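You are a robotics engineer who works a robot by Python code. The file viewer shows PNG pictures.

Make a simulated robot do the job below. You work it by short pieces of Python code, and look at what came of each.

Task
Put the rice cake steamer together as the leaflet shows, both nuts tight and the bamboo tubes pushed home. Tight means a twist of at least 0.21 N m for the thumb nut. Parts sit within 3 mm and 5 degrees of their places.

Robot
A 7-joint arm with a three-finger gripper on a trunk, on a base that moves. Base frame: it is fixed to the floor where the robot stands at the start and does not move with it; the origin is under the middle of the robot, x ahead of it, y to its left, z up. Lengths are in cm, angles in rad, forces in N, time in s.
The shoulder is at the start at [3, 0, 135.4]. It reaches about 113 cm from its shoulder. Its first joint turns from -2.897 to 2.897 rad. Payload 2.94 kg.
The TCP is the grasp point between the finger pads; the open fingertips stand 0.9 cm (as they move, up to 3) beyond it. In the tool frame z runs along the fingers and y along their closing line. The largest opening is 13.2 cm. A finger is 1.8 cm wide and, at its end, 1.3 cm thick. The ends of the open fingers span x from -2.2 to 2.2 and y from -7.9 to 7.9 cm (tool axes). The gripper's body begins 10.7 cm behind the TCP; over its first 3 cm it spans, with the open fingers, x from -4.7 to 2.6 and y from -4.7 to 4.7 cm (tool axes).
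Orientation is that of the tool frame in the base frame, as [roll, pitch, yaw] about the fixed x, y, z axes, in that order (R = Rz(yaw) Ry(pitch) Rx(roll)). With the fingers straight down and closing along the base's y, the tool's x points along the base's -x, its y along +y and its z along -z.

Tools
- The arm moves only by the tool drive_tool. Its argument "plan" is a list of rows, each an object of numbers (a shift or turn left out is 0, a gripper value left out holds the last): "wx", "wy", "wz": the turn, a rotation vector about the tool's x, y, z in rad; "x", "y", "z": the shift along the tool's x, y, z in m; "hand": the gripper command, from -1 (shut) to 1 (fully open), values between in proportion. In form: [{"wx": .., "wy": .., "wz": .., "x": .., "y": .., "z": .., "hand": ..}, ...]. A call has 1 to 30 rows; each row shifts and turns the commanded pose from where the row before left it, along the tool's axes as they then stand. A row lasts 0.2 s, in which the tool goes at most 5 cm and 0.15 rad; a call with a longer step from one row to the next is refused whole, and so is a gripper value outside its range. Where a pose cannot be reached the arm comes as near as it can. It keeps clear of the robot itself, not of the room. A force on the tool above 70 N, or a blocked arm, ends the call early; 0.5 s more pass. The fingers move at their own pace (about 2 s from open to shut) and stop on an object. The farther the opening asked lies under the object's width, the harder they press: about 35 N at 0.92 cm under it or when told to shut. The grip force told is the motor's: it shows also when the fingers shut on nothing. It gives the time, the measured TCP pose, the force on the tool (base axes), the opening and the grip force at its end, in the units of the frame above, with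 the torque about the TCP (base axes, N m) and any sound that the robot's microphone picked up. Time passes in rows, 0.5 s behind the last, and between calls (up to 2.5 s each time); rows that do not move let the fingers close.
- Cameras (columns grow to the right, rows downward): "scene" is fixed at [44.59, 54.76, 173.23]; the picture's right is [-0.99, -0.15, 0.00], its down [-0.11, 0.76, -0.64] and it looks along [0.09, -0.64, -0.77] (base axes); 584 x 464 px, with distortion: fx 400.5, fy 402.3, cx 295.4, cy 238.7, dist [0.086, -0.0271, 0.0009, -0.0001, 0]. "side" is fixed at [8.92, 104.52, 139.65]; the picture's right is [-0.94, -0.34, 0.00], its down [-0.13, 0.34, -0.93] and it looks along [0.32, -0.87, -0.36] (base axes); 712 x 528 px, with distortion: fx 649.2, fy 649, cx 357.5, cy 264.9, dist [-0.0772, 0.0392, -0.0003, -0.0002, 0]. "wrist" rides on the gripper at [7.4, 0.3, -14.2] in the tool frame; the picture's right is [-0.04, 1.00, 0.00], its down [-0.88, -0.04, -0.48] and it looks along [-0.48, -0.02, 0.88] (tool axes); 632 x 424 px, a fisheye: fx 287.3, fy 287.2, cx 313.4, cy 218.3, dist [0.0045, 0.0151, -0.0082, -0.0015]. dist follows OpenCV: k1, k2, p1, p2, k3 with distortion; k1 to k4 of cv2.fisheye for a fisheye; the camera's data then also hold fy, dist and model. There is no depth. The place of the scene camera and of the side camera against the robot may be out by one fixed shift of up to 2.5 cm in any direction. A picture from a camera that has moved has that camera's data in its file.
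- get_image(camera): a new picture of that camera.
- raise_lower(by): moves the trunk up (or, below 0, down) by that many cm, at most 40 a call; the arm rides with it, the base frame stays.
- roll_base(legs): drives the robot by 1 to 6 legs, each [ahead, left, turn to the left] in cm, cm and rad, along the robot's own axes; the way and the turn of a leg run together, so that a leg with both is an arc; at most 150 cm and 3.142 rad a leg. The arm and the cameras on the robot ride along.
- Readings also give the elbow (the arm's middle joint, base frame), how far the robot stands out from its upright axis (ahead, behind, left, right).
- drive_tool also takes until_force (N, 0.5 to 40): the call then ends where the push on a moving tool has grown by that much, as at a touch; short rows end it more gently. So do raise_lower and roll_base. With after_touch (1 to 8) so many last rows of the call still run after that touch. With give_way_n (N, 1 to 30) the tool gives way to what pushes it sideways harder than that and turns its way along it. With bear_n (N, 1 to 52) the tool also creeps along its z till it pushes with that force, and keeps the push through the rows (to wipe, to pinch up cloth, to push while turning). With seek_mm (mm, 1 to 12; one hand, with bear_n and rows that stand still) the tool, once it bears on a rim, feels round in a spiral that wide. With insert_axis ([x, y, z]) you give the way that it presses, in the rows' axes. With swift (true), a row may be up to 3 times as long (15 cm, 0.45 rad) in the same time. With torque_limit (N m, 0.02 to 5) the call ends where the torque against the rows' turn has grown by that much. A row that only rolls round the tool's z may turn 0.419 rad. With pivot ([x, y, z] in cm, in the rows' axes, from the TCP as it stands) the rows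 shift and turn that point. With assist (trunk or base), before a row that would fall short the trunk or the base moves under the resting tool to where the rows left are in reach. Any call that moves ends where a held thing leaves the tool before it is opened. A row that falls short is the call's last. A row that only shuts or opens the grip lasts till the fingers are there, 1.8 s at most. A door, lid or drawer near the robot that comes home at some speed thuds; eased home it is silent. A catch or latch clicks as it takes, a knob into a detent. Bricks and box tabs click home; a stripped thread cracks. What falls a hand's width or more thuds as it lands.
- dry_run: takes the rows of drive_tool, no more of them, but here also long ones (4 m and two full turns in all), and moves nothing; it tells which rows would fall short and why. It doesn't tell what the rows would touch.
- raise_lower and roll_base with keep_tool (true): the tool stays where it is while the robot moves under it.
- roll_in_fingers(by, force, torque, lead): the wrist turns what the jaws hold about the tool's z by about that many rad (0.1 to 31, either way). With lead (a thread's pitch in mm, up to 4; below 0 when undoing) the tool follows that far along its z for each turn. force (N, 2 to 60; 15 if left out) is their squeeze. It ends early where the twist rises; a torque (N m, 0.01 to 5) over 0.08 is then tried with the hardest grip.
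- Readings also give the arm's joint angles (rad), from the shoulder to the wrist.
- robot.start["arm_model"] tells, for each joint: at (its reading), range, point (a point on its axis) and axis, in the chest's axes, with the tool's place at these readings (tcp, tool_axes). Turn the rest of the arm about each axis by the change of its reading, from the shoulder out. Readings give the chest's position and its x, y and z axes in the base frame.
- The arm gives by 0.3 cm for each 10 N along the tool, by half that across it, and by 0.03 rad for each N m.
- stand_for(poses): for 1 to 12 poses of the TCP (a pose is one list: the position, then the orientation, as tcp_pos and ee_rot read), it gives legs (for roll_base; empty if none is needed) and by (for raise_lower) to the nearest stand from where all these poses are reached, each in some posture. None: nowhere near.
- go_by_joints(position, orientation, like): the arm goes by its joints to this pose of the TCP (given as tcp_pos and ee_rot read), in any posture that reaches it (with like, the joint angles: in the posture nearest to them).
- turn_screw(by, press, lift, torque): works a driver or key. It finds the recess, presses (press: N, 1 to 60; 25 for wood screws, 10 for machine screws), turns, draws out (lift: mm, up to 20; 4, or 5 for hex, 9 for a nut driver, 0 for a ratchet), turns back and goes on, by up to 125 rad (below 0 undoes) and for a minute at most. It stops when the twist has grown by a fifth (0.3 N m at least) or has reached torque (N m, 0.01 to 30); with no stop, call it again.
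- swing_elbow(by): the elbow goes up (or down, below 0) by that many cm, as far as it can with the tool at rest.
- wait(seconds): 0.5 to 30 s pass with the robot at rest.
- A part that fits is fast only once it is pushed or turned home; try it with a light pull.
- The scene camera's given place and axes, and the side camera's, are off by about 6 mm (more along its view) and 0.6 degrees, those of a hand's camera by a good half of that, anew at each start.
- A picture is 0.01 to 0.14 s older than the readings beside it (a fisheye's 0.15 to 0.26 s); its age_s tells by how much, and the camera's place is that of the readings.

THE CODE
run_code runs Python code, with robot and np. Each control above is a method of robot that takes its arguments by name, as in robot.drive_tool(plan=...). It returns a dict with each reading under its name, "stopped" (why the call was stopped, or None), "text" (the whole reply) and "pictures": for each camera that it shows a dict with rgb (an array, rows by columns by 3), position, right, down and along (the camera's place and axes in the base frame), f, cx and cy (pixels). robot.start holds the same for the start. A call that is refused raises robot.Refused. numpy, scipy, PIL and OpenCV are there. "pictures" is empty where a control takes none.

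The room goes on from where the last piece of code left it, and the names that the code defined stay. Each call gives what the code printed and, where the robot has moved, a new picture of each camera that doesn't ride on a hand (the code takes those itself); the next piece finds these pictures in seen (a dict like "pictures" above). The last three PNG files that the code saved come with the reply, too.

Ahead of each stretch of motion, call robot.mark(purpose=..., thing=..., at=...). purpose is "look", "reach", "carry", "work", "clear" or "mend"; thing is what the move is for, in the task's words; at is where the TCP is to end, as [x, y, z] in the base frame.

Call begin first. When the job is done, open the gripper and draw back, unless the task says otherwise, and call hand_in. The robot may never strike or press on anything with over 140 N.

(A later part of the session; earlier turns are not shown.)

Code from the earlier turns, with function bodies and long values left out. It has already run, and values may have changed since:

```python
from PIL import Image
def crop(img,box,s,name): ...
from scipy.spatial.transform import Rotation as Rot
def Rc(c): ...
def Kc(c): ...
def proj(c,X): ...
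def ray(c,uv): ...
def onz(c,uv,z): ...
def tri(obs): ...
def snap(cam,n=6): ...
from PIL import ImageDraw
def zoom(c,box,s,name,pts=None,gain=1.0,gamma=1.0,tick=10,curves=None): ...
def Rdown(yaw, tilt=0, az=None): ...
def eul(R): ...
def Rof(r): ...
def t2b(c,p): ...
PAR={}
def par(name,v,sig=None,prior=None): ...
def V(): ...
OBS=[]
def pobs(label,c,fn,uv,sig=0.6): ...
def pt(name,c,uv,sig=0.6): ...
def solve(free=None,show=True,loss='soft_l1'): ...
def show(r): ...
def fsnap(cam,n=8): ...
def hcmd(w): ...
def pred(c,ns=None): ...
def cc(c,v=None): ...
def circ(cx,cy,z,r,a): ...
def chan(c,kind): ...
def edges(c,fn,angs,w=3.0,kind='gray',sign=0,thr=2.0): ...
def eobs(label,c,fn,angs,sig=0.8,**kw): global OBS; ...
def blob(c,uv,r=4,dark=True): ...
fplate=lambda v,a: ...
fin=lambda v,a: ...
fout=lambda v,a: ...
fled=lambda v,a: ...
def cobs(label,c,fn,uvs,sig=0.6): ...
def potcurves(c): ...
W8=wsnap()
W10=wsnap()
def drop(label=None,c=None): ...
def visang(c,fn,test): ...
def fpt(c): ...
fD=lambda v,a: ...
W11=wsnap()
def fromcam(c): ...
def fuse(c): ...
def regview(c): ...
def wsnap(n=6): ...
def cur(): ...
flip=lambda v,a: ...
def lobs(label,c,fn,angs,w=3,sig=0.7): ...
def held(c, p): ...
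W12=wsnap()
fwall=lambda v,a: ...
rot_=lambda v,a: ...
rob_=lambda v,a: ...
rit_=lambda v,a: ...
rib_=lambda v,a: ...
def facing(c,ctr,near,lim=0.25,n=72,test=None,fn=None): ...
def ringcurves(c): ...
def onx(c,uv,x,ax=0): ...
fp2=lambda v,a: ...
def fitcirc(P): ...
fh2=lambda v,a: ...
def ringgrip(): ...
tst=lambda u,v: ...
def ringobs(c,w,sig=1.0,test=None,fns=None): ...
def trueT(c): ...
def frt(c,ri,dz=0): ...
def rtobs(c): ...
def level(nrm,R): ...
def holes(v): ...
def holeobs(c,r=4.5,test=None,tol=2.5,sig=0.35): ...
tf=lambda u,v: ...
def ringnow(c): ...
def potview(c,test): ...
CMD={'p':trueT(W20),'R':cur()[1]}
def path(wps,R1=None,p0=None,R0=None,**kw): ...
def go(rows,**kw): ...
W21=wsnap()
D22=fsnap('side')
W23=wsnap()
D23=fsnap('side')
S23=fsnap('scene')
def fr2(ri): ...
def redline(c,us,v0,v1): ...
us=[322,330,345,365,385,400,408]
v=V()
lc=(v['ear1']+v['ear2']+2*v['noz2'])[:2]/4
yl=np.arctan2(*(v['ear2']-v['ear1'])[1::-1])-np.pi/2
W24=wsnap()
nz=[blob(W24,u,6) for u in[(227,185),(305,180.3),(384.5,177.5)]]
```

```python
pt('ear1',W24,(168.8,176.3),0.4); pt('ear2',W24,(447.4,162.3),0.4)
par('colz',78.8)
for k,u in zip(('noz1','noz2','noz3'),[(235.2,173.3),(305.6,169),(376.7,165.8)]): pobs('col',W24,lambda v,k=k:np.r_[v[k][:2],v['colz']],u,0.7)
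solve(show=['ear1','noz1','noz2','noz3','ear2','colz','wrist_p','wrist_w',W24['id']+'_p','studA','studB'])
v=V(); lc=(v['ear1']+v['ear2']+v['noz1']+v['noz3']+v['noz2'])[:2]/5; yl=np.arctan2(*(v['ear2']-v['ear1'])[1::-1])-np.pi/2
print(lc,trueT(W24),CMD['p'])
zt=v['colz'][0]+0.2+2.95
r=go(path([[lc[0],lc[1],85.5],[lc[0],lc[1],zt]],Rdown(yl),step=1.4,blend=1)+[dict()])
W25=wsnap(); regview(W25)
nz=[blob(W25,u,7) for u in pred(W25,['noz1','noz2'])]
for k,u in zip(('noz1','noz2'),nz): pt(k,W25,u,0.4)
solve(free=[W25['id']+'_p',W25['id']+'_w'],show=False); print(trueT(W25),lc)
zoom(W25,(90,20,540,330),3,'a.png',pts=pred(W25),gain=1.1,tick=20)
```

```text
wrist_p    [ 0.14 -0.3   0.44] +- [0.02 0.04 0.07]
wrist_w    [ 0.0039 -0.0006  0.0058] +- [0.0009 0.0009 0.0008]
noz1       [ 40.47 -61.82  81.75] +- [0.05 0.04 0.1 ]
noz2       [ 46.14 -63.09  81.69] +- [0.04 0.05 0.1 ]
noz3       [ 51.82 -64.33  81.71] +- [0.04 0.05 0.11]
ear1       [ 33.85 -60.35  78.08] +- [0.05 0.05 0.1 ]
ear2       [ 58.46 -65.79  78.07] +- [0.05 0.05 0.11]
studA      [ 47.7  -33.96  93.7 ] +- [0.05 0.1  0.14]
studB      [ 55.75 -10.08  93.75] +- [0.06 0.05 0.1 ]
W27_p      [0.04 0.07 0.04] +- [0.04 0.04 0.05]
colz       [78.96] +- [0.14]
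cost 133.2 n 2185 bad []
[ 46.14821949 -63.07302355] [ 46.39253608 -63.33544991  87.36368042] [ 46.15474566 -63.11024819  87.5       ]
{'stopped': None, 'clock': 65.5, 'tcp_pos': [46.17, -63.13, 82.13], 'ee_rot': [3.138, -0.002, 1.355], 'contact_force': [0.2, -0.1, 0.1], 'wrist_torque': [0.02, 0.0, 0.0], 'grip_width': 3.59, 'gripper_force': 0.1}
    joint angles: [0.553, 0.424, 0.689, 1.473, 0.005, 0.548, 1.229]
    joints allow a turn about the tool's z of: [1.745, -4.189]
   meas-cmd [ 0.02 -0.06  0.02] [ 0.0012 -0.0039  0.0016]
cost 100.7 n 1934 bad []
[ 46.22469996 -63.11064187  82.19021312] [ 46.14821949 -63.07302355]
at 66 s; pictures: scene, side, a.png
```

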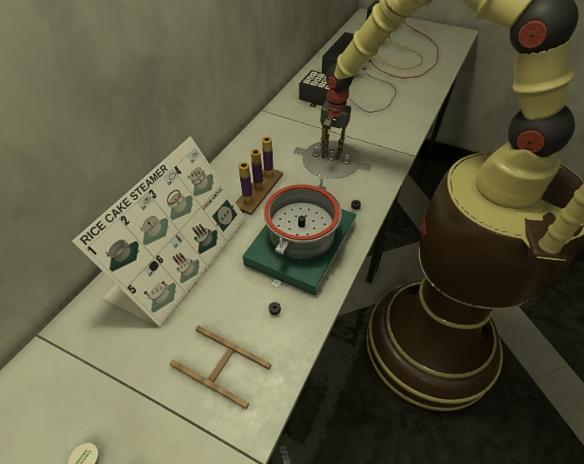

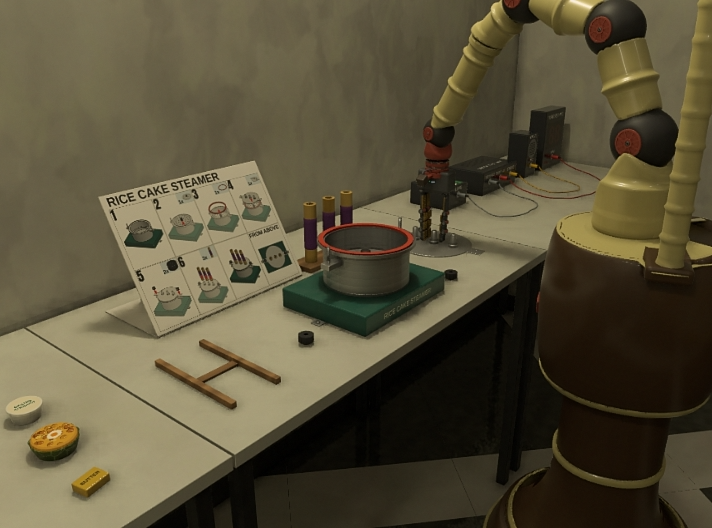

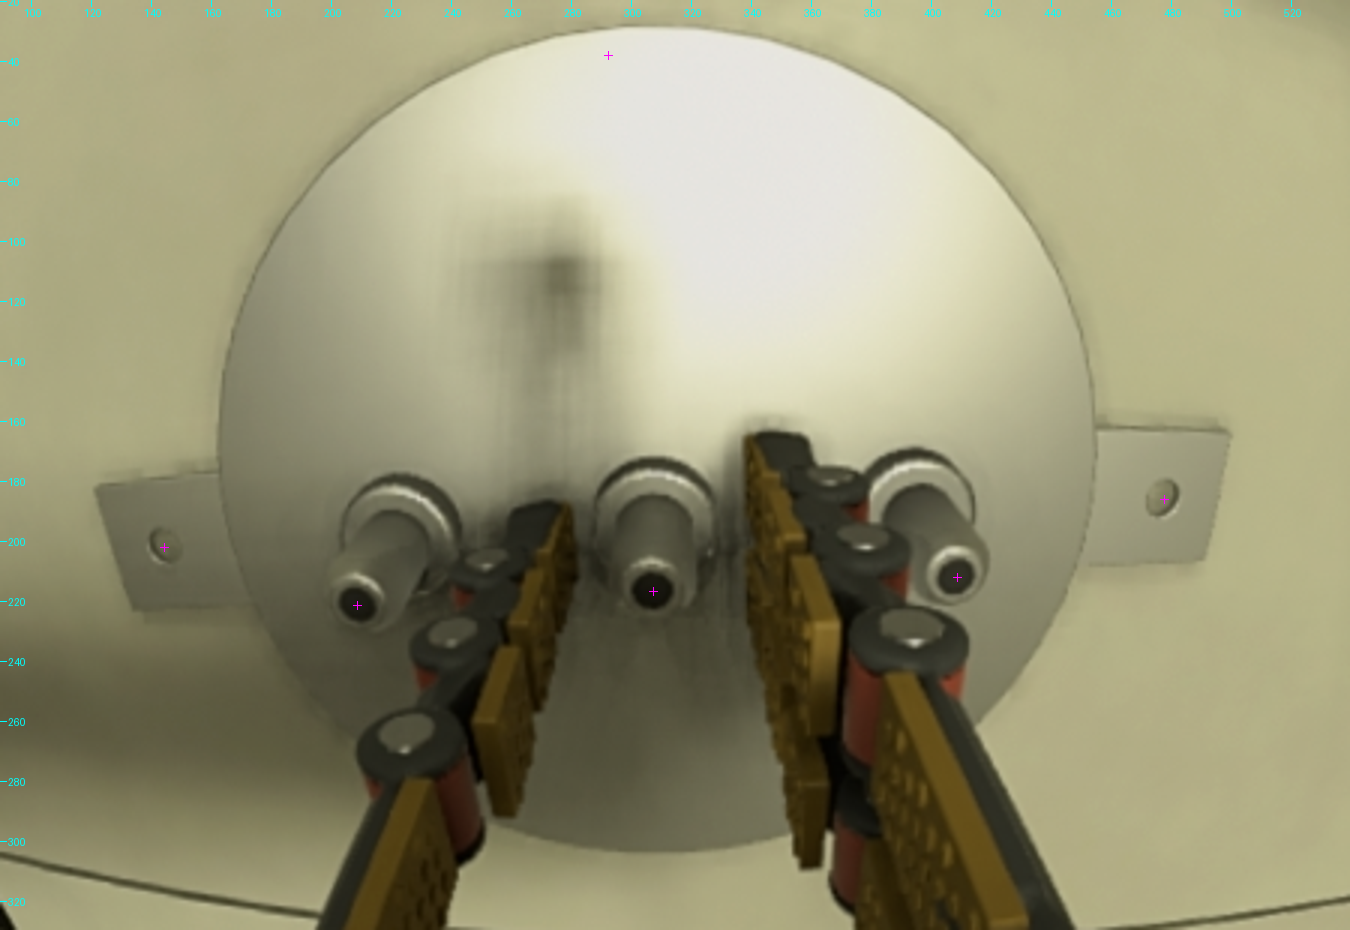

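```python
r=go([dict(hand=-1.0),dict()])
W26=wsnap()
robot.mark(purpose='carry',thing='lid',at=[51.73,-22.02,96.8])
r=go(path([CMD['p']+[0,0,4]],step=1.1)+[dict(),dict(),dict()])
W27=wsnap()
for c in(W26,W27): print([np.round(blob(c,u,7),2) for u in[(210,221),(309,216),(410,212)]])
zoom(W26,(90,20,540,330),3,'a.png',gain=1.1,tick=20); zoom(W27,(90,20,540,330),3,'b.png',gain=1.1,tick=20)
```

```text
{'stopped': None, 'clock': 66.9, 'tcp_pos': [46.19, -63.09, 82.12], 'ee_rot': [3.14, -0.002, 1.358], 'contact_force': [-1.4, 0.9, 0.7], 'wrist_torque': [-0.01, 0.02, 0.03], 'grip_width': 1.61, 'gripper_force': 35.3}
    mean force: [-0.73, 0.27, 0.5]
    joint angles: [0.553, 0.426, 0.688, 1.471, 0.005, 0.552, 1.229]
    joints allow a turn about the tool's z of: [1.745, -4.189]
   meas-cmd [ 0.04 -0.02  0.01] [ 0.0016 -0.002   0.0046]
{'stopped': None, 'clock': 68.8, 'tcp_pos': [46.17, -63.19, 86.2], 'ee_rot': [3.138, -0.002, 1.354], 'contact_force': [-0.1, -0.9, -4.3], 'wrist_torque': [0.0, 0.03, 0.01], 'grip_width': 1.56, 'gripper_force': 35.0}
    mean force: [-0.51, 0.22, -4.5]
    joint angles: [0.555, 0.363, 0.661, 1.501, 0.005, 0.609, 1.229]
    joints allow a turn about the tool's z of: [1.745, -4.189]
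   meas-cmd [ 0.02 -0.12  0.09] [ 0.0012 -0.0039  0.0006]
[array([210.64, 222.85]), array([310.11, 218.6 ]), array([411.78, 213.77])]
[array([210.64, 222.82]), array([310.15, 218.63]), array([411.82, 213.83])]
at 69 s; pictures: scene, side, a.png, b.png
```

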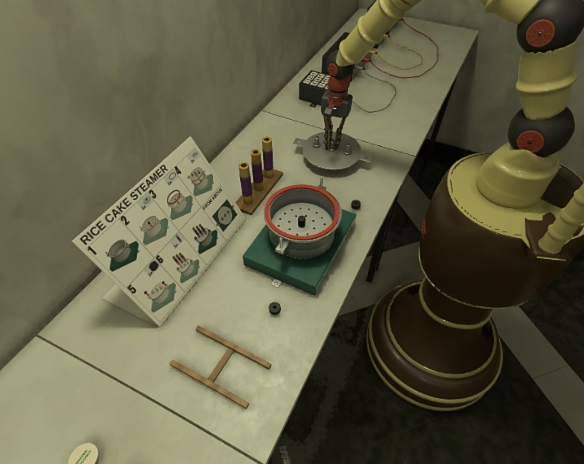

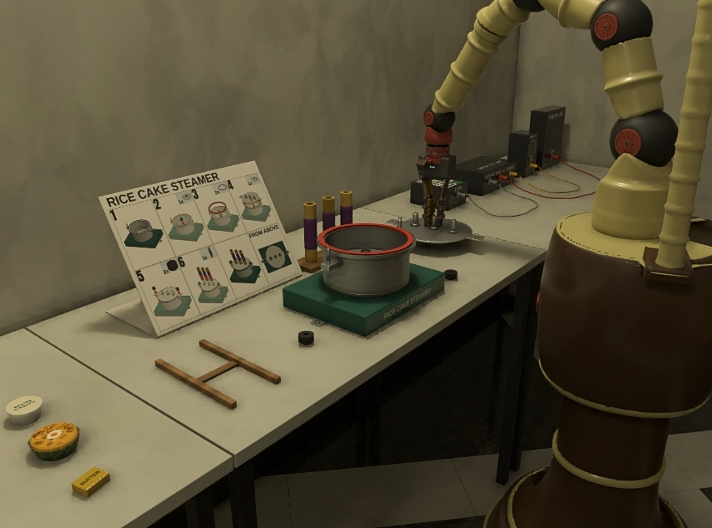

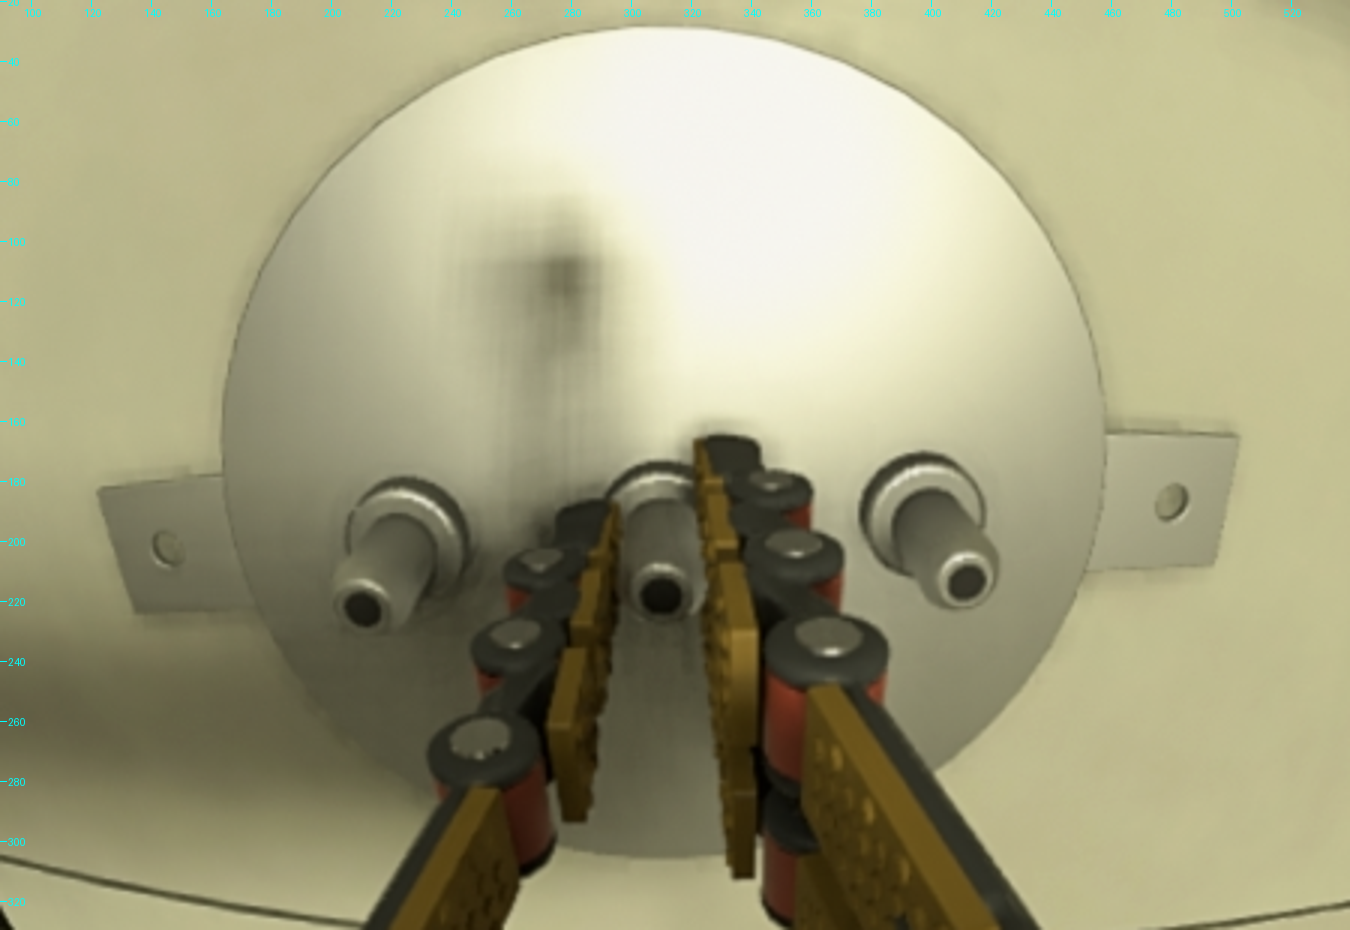

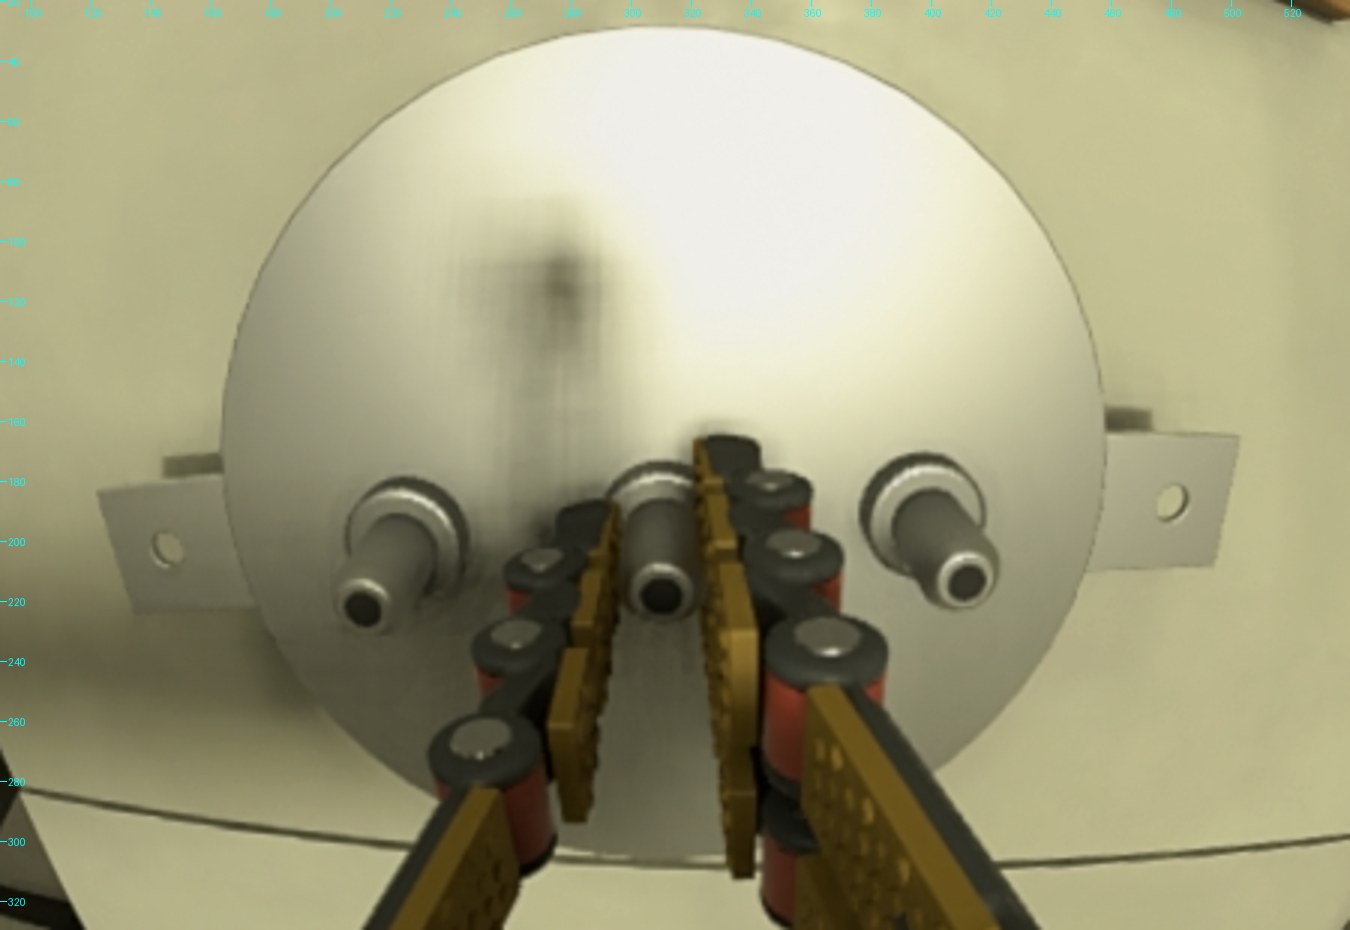

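```python
def tiles(items,name,half=16,s=10,gain=1.3,cols=4):
    ims=[]
    for c,uv,lab in items:
        u,v_=int(round(uv[0])),int(round(uv[1])); zoom(c,(u-half,v_-half,u+half,v_+half),s,'t.png',pts=[uv],gain=gain,tick=5)
        im=Image.open('t.png').copy(); ImageDraw.Draw(im).text((40,half*2*s-14),f'{lab} {uv[0]:.1f},{uv[1]:.1f}',fill=(255,0,0)); ims.append(im)
    w=ims[0].width; rows=-(-len(ims)//cols); T=Image.new('RGB',(w*cols,w*rows))
    for i,im in enumerate(ims): T.paste(im,((i%cols)*w,(i//cols)*w))
    T.save(name)
its=[(c,pred(c,[k])[0],c['id']+k) for c,k in[(W11,'studA'),(W11,'studB'),(W12,'studA'),(W12,'studB'),(W21,'studA'),(W21,'studB'),(W23,'studA'),(W23,'studB'),(W11,'nutA'),(W11,'nutB'),(W12,'nutA'),(W12,'nutB'),(W23,'nutA'),(W21,'nutB'),(W21,'nutA'),(W10,'studB')]]
tiles(its,'a.png',half=14,s=12,gain=1.15)
zoom(W27,(115,170,175,230),12,'b.png',gain=1.3,tick=5); zoom(W27,(450,155,510,215),12,'c.png',gain=1.2,tick=5)
```

```text
at 69 s; pictures: a.png, b.png, c.png
```

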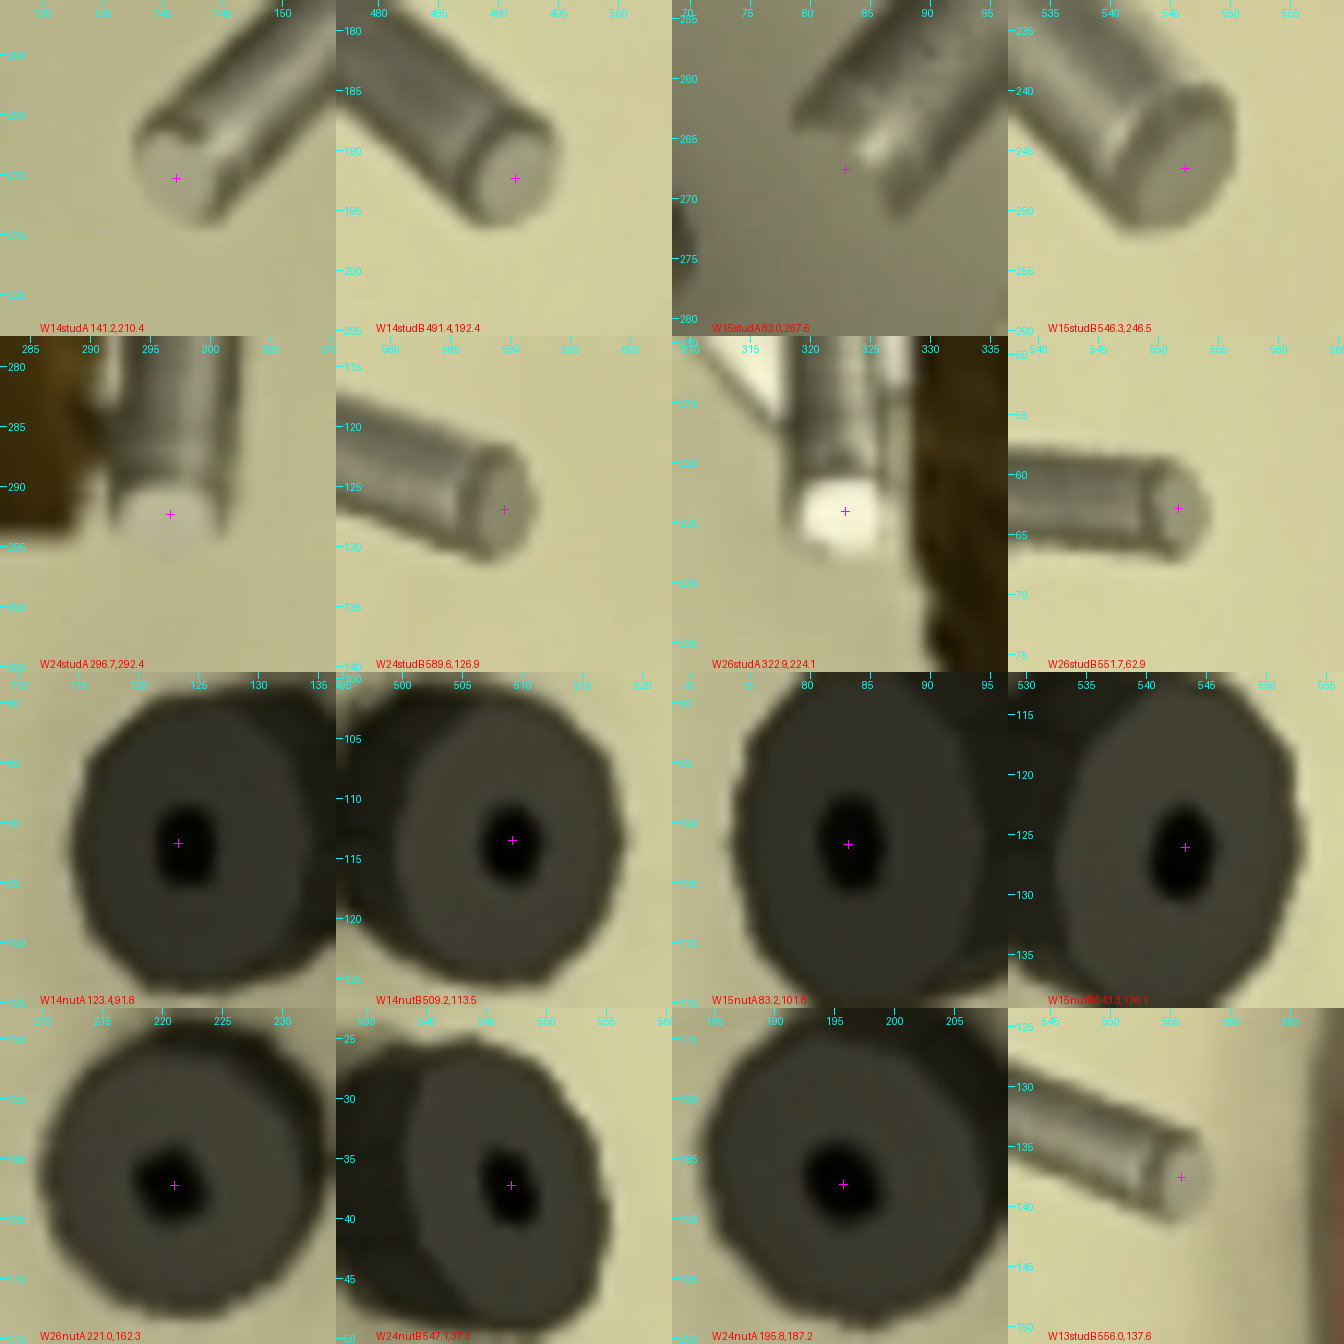

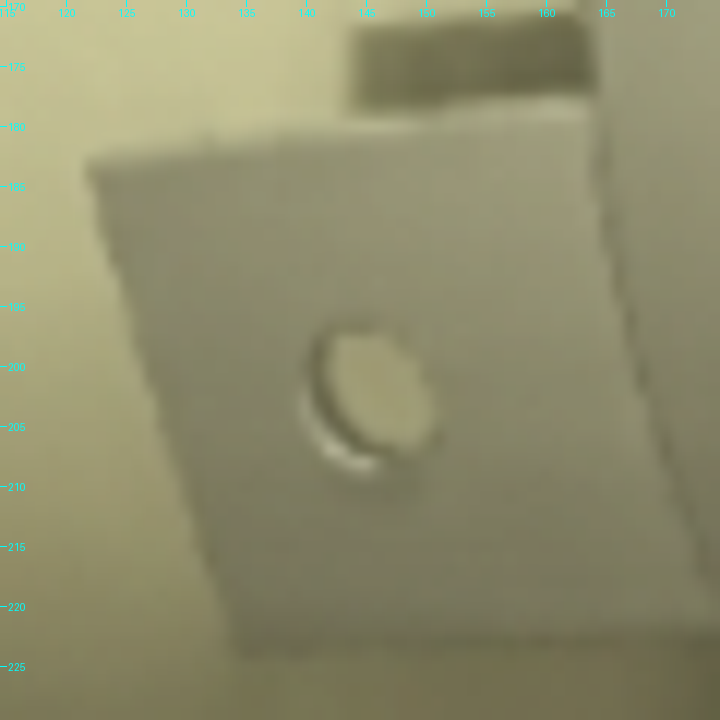

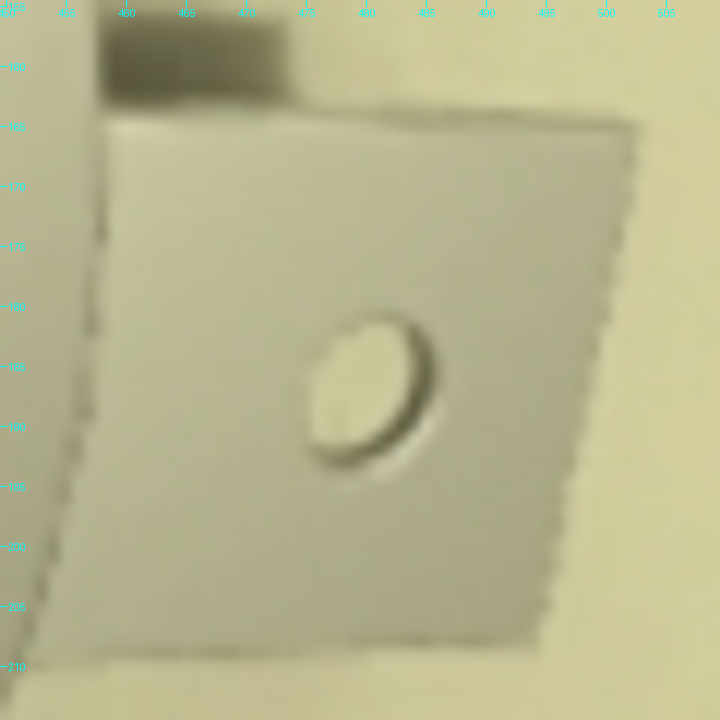

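```python
def nutobs(c,ks=('nutA','nutB'),r=5):
    for k in ks:
        u=pred(c,[k])[0]; b=blob(c,u,r); b=blob(c,b,r); drop(k,c); pt(k,c,b,0.35); print(k,np.round(b-u,1),end=' ')
for c in(W11,W12,W21,W23): nutobs(c)
pt('studB',W12,(546.3,246.4),0.5); pt('studA',W21,(296.4,292.5),0.5); pt('studB',W21,(589.5,126.4),0.5); pt('studA',W23,(322.6,224.2),0.5); pt('studB',W23,(551.8,63),0.5)
OBS.append(('sym',None,lambda C,v:np.r_[(v['studA']+v['studB'])[:2]/2-v['pot'],v['studA'][2]-v['studB'][2]],0.02))
solve(show=['studA','studB','pot','nutA','nutB'])
v=V(); LM=np.array([[0,-12.6,0],[0,12.6,0],[0,-5.81,-3.64],[0,0,-3.64],[0,5.81,-3.64]])
par('lt',[0,0,4.05,0,0,0],[1,1,.3,.01,.01,.1])
def lidtool(v,P=LM): return Rot.from_rotvec(v['lt'][3:]).apply(P)+v['lt'][:3]
def lidobs(c,e1=None,e2=None):
    drop('lid'); nz=[blob(c,u,7) for u in[(210.6,222.8),(310.1,218.6),(411.8,213.8)]]; print(np.round(nz,2))
    if e1 is not None: pobs('lid',c['h'],lambda v:t2b(c,lidtool(v)[:2]),[e1,e2],0.3)
    pobs('lid',c['h'],lambda v:t2b(c,lidtool(v)[2:]),nz,0.5); solve(free=['lt'],show=False); print(np.round(V()['lt'],4),np.round(PAR['lt']['sd'],4))
lidobs(W27,(145.1,202.4),(480.4,187.3))
def lidtarget(ztop):
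    v=V(); ys=np.arctan2(*(v['studB']-v['studA'])[1::-1])-np.pi/2
    R=Rdown(ys)@Rot.from_rotvec(v['lt'][3:]).as_matrix().T
    return np.r_[(v['studA']+v['studB'])[:2]/2,ztop]-R@v['lt'][:3],R
t,Rl=lidtarget(95.1); print(t,eul(Rl))
r=go(path([[46.5,-61,100.8],[t[0]-0.5,t[1]-4,101],t],Rl,step=2.9,rstep=0.1,blend=6,rspan=(0.12,0.88))+[dict()])
W28=wsnap(); D28=fsnap('side'); S28=fsnap('scene'); regview(W28)
zoom(W28,(60,0,570,340),3,'a.png',pts=pred(W28),gain=1.1,tick=20)
zoom(D28,(300,190,440,290),9,'c.png',gain=1.6)
```

```text
nutA [0.7 0.3] nutB [-0.1  0.4] nutA [ 0.3 -0.1] nutB [-0.2  0.6] nutA [-0.1 -0.1] nutB [-0.1  0.2] nutA [-0.3  0. ] nutB [-0.3 -2. ] nutA       [ 36.25 -39.82  79.64] +- [0.04 0.05 0.1 ]
nutB       [55.75  1.75 79.72] +- [0.05 0.05 0.1 ]
studA      [ 47.68 -33.95  93.73] +- [0.03 0.04 0.09]
studB      [ 55.75 -10.06  93.74] +- [0.05 0.04 0.09]
pot        [ 51.72 -22.  ] +- [0.03 0.03]
cost 146.3 n 2224 bad [('nutB', 'W26', 1.4)]
[[210.64 222.82]
 [310.15 218.63]
 [411.82 213.83]]
cost 111.9 n 1973 bad [('nutB', 'W26', 1.4)]
[1.2000e-02 5.9500e-02 3.9625e+00 1.3000e-03 9.9000e-03 1.2000e-03] [0.018  0.0144 0.0251 0.0023 0.0061 0.0016]
[ 51.66903142 -22.05622109  99.06230262] [3.1402856121230536, 0.009868717052915477, 2.8168961332471523]
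{'stopped': None, 'clock': 74.3, 'tcp_pos': [51.8, -22.05, 99.02], 'ee_rot': [-3.139, 0.014, 2.813], 'contact_force': [0.2, -0.6, -4.6], 'wrist_torque': [0.03, -0.02, -0.03], 'grip_width': 1.56, 'gripper_force': 34.8}
    joint angles: [-0.206, 0.159, 0.576, 1.597, -0.012, 0.794, 0.543]
    joints allow a turn about the tool's z of: [2.443, -3.491]
   meas-cmd [ 0.13  0.01 -0.04] [-0.005  -0.0027 -0.0039]
at 74 s; pictures: scene, side, a.png, c.png
```

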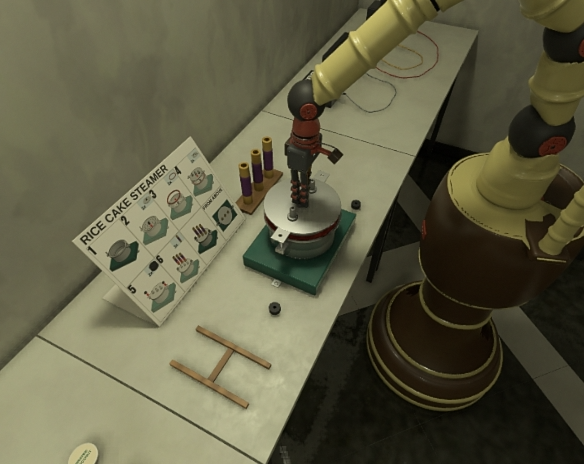

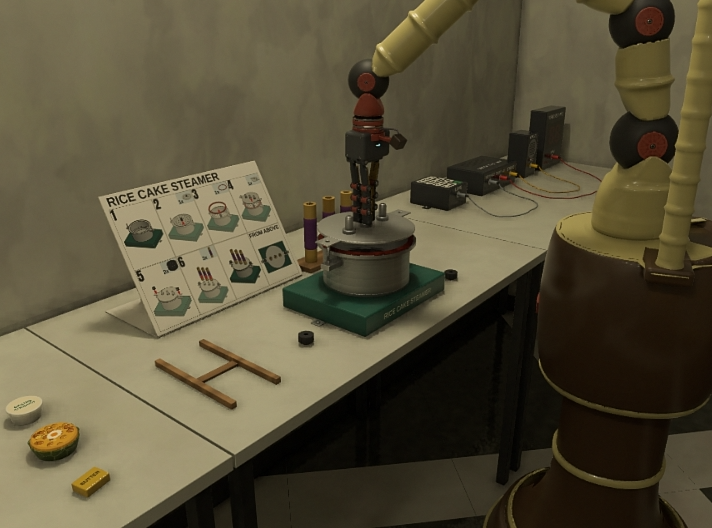

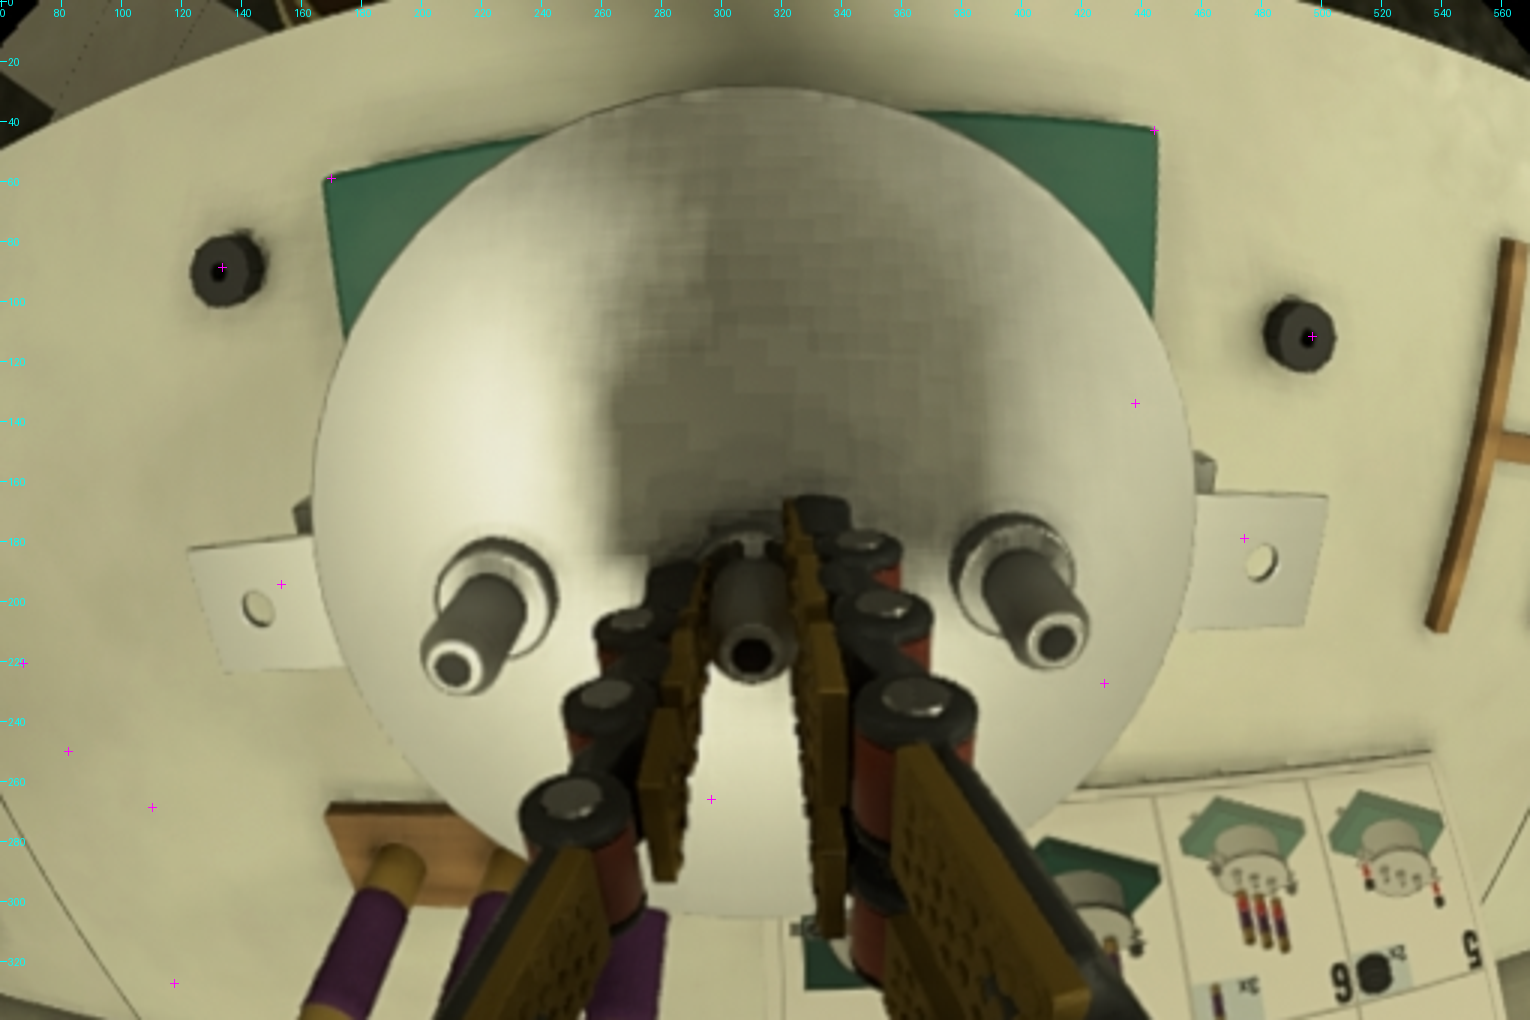

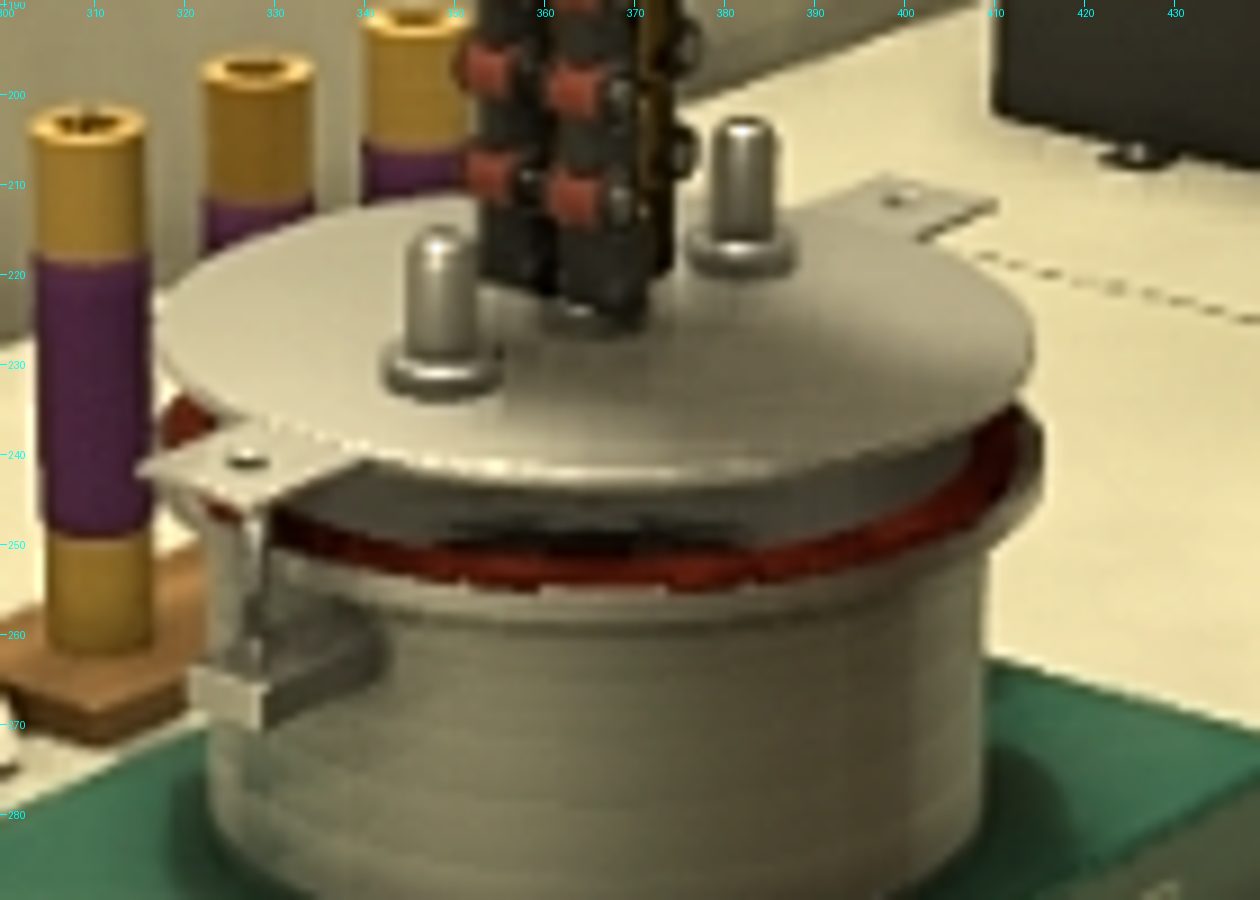

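```python
drop('nutB',W23)
def lidnow(c):
    v=V(); H=held(c,lidtool(v)[:2]); e=np.array([v['studA'],v['studB']])-H
    u=(v['studB']-v['studA'])[:2]; u/=np.linalg.norm(u); n=np.array([-u[1],u[0]])
    dyaw=((e[1,:2]-e[0,:2])@n)/25.2
    print('holes',np.round(H,2).tolist(),'err',np.round(e,3).tolist(),'dyaw',round(dyaw,4)); return e[:,:2].mean(0),dyaw
def viewfit(c,ks=('nutA','nutB')):
    nutobs(c,ks); solve(free=[c['id']+'_p',c['id']+'_w'],show=False); nutobs(c,ks); solve(free=[c['id']+'_p',c['id']+'_w'],show=[c['id']+'_p',c['id']+'_w'])
viewfit(W28); d,dy=lidnow(W28); print(d,trueT(W28)-CMD['p'])
H=proj(cc(W28['h']),t2b(W28,lidtool(V())[:2]))
tiles([(W28,H[0],'holeA'),(W28,H[1],'holeB'),(D28,proj(cc(D28),held(W28,lidtool(V())[0]))[0],'sideA'),(D28,proj(cc(D28),held(W28,lidtool(V())[1]))[0],'sideB'),(S28,proj(cc(S28),held(W28,lidtool(V())[0]))[0],'sA'),(S28,proj(cc(S28),held(W28,lidtool(V())[1]))[0],'sB')],'a.png',half=14,s=14,gain=1.2,cols=3)
```

```text
nutA [-1.3  1.6] nutB [-1.7  0.9] cost 108.4 n 1975 bad []
nutA [-0.2  0.3] nutB [-0.3  0.1] W31_p      [ 0.11 -0.09 -0.05] +- [0.06 0.05 0.05]
W31_w      [0.0012 0.0016 0.001 ] +- [0.0012 0.0012 0.001 ]
cost 108.4 n 1975 bad []
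holes [[47.68, -33.86, 95.0], [55.84, -10.03, 94.94]] err [[0.002, -0.083, -1.267], [-0.09, -0.034, -1.2]] dyaw 0.0041
[-0.04392353 -0.05852381] [ 0.03781289  0.07146215 -0.13217822]
at 74 s; pictures: t.png, a.png
```

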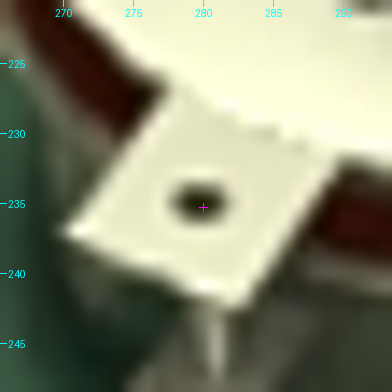

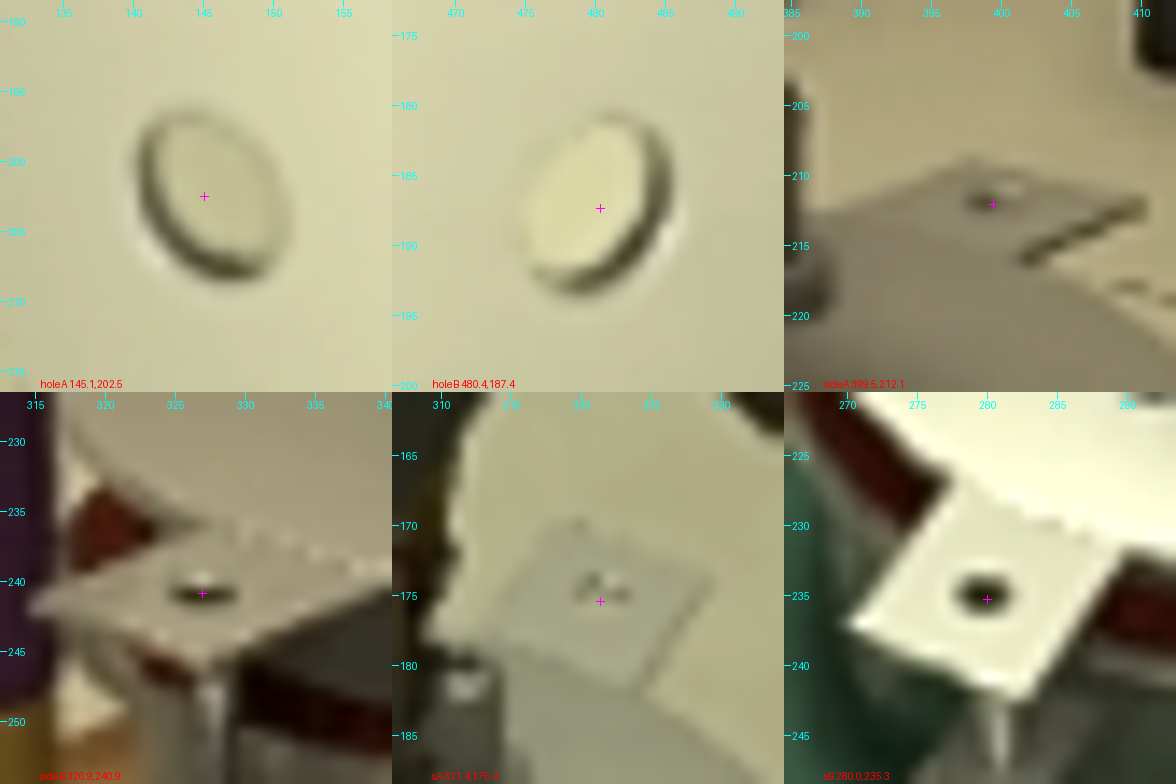

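```python
Rz=lambda a:Rot.from_euler('z',a).as_matrix()
r=go(path([CMD['p']+[-0.01,-0.01,-0.85]],Rz(0.003)@CMD['R'],step=0.25)+[dict()],until_force=3)
W29=wsnap(); regview(W29); viewfit(W29); d,dy=lidnow(W29)
def holetiles(c):
    H=proj(cc(c['h']),t2b(c,lidtool(V())[:2])); ps=pred(c,['studA','studB'])
    ims=[]
    for h,p_ in zip(H,ps):
        u,v_=int(round(h[0])),int(round(h[1])); zoom(c,(u-18,v_-18,u+18,v_+18),18,'a.png',pts=[h,p_],gain=1.2,tick=5); ims.append(np.array(Image.open('a.png')))
    Image.fromarray(np.concatenate(ims,1)).save('a.png')
holetiles(W29)
```

```text
{'stopped': None, 'clock': 75.9, 'tcp_pos': [51.77, -22.04, 98.06], 'ee_rot': [-3.138, 0.014, 2.823], 'contact_force': [-0.7, 0.6, -4.8], 'wrist_torque': [0.01, -0.02, 0.03], 'grip_width': 1.56, 'gripper_force': 34.9}
    joint angles: [-0.208, 0.168, 0.581, 1.595, -0.014, 0.782, 0.538]
    joints allow a turn about the tool's z of: [2.443, -3.491]
   meas-cmd [ 0.11  0.03 -0.15] [-0.006  -0.0024  0.003 ]
nutA [0.4 1.1] nutB [-0.7  0.6] cost 106.3 n 1979 bad []
nutA [0.2 0.3] nutB [-0.2 -0. ] W32_p      [ 0.01 -0.04 -0.09] +- [0.05 0.04 0.05]
W32_w      [0.0009 0.     0.0005] +- [0.0011 0.0009 0.0009]
cost 106.3 n 1979 bad []
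holes [[47.8, -33.98, 94.18], [55.76, -10.07, 94.06]] err [[-0.125, 0.035, -0.445], [-0.005, 0.014, -0.326]] dyaw -0.0048
at 76 s; pictures: scene, side, a.png
```

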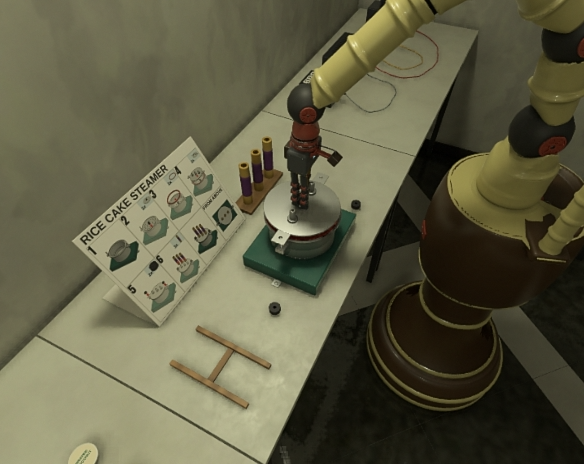

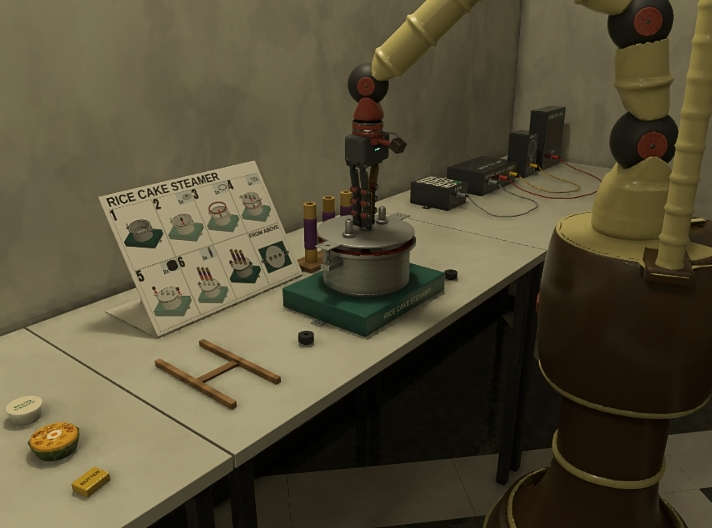

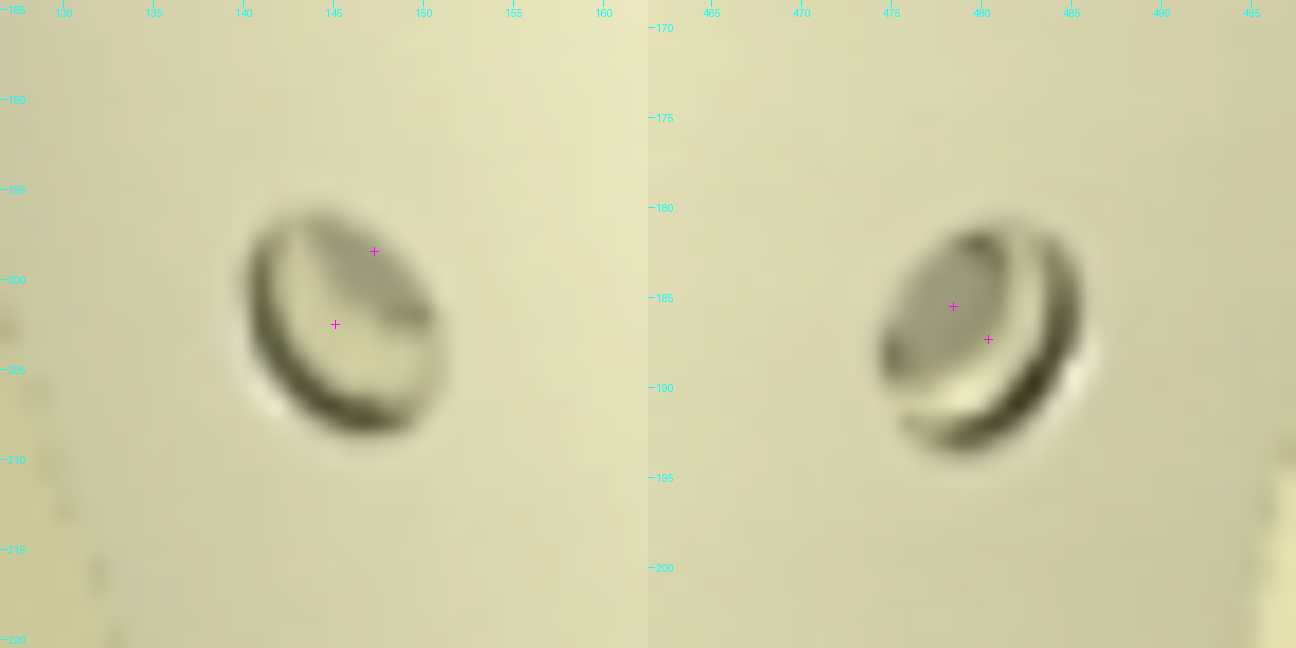

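```python
rows=path([CMD['p']+[-0.04,0.01,-0.1]],step=0.2,ease=False)+path([[0,0,-1.9]],p0=np.zeros(3),step=0.13,ease=False)
r=go(rows,until_force=7)
W30=wsnap(); regview(W30); viewfit(W30); d,dy=lidnow(W30); D30=fsnap('side')
holetiles(W30); zoom(D30,(300,190,440,290),9,'c.png',gain=1.6)
```

```text
{'stopped': "stopped in row 15: the force on the tool changed by as much as was asked; the commanded pose now lies on the row's line, as far along as the tool got", 'clock': 79.5, 'tcp_pos': [51.88, -22.17, 96.62], 'ee_rot': [-3.14, 0.014, 2.823], 'contact_force': [0.2, -1.6, -3.9], 'wrist_torque': [0.06, -0.03, 0.0], 'grip_width': 1.56, 'gripper_force': 34.8}
    joint angles: [-0.204, 0.182, 0.595, 1.597, -0.009, 0.752, 0.531]
    joints allow a turn about the tool's z of: [2.443, -3.491]
    stopped in row 15: the force on the tool changed by as much as was asked; the commanded pose now lies on the row's line, as far along as the tool got
nutA [0.2 0.9] nutB [-0.4  0.9] cost 105.9 n 1983 bad []
nutA [0.1 0.1] nutB [-0.1  0.2] W33_p      [ 0.01 -0.06 -0.05] +- [0.05 0.04 0.04]
W33_w      [ 0.0008  0.0002 -0.0001] +- [0.0012 0.0009 0.0009]
cost 105.9 n 1983 bad []
holes [[47.81, -34.07, 92.68], [55.74, -10.15, 92.62]] err [[-0.131, 0.12, 1.057], [0.011, 0.092, 1.114]] dyaw -0.0057
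at 79 s; pictures: scene, side, a.png, c.png
```

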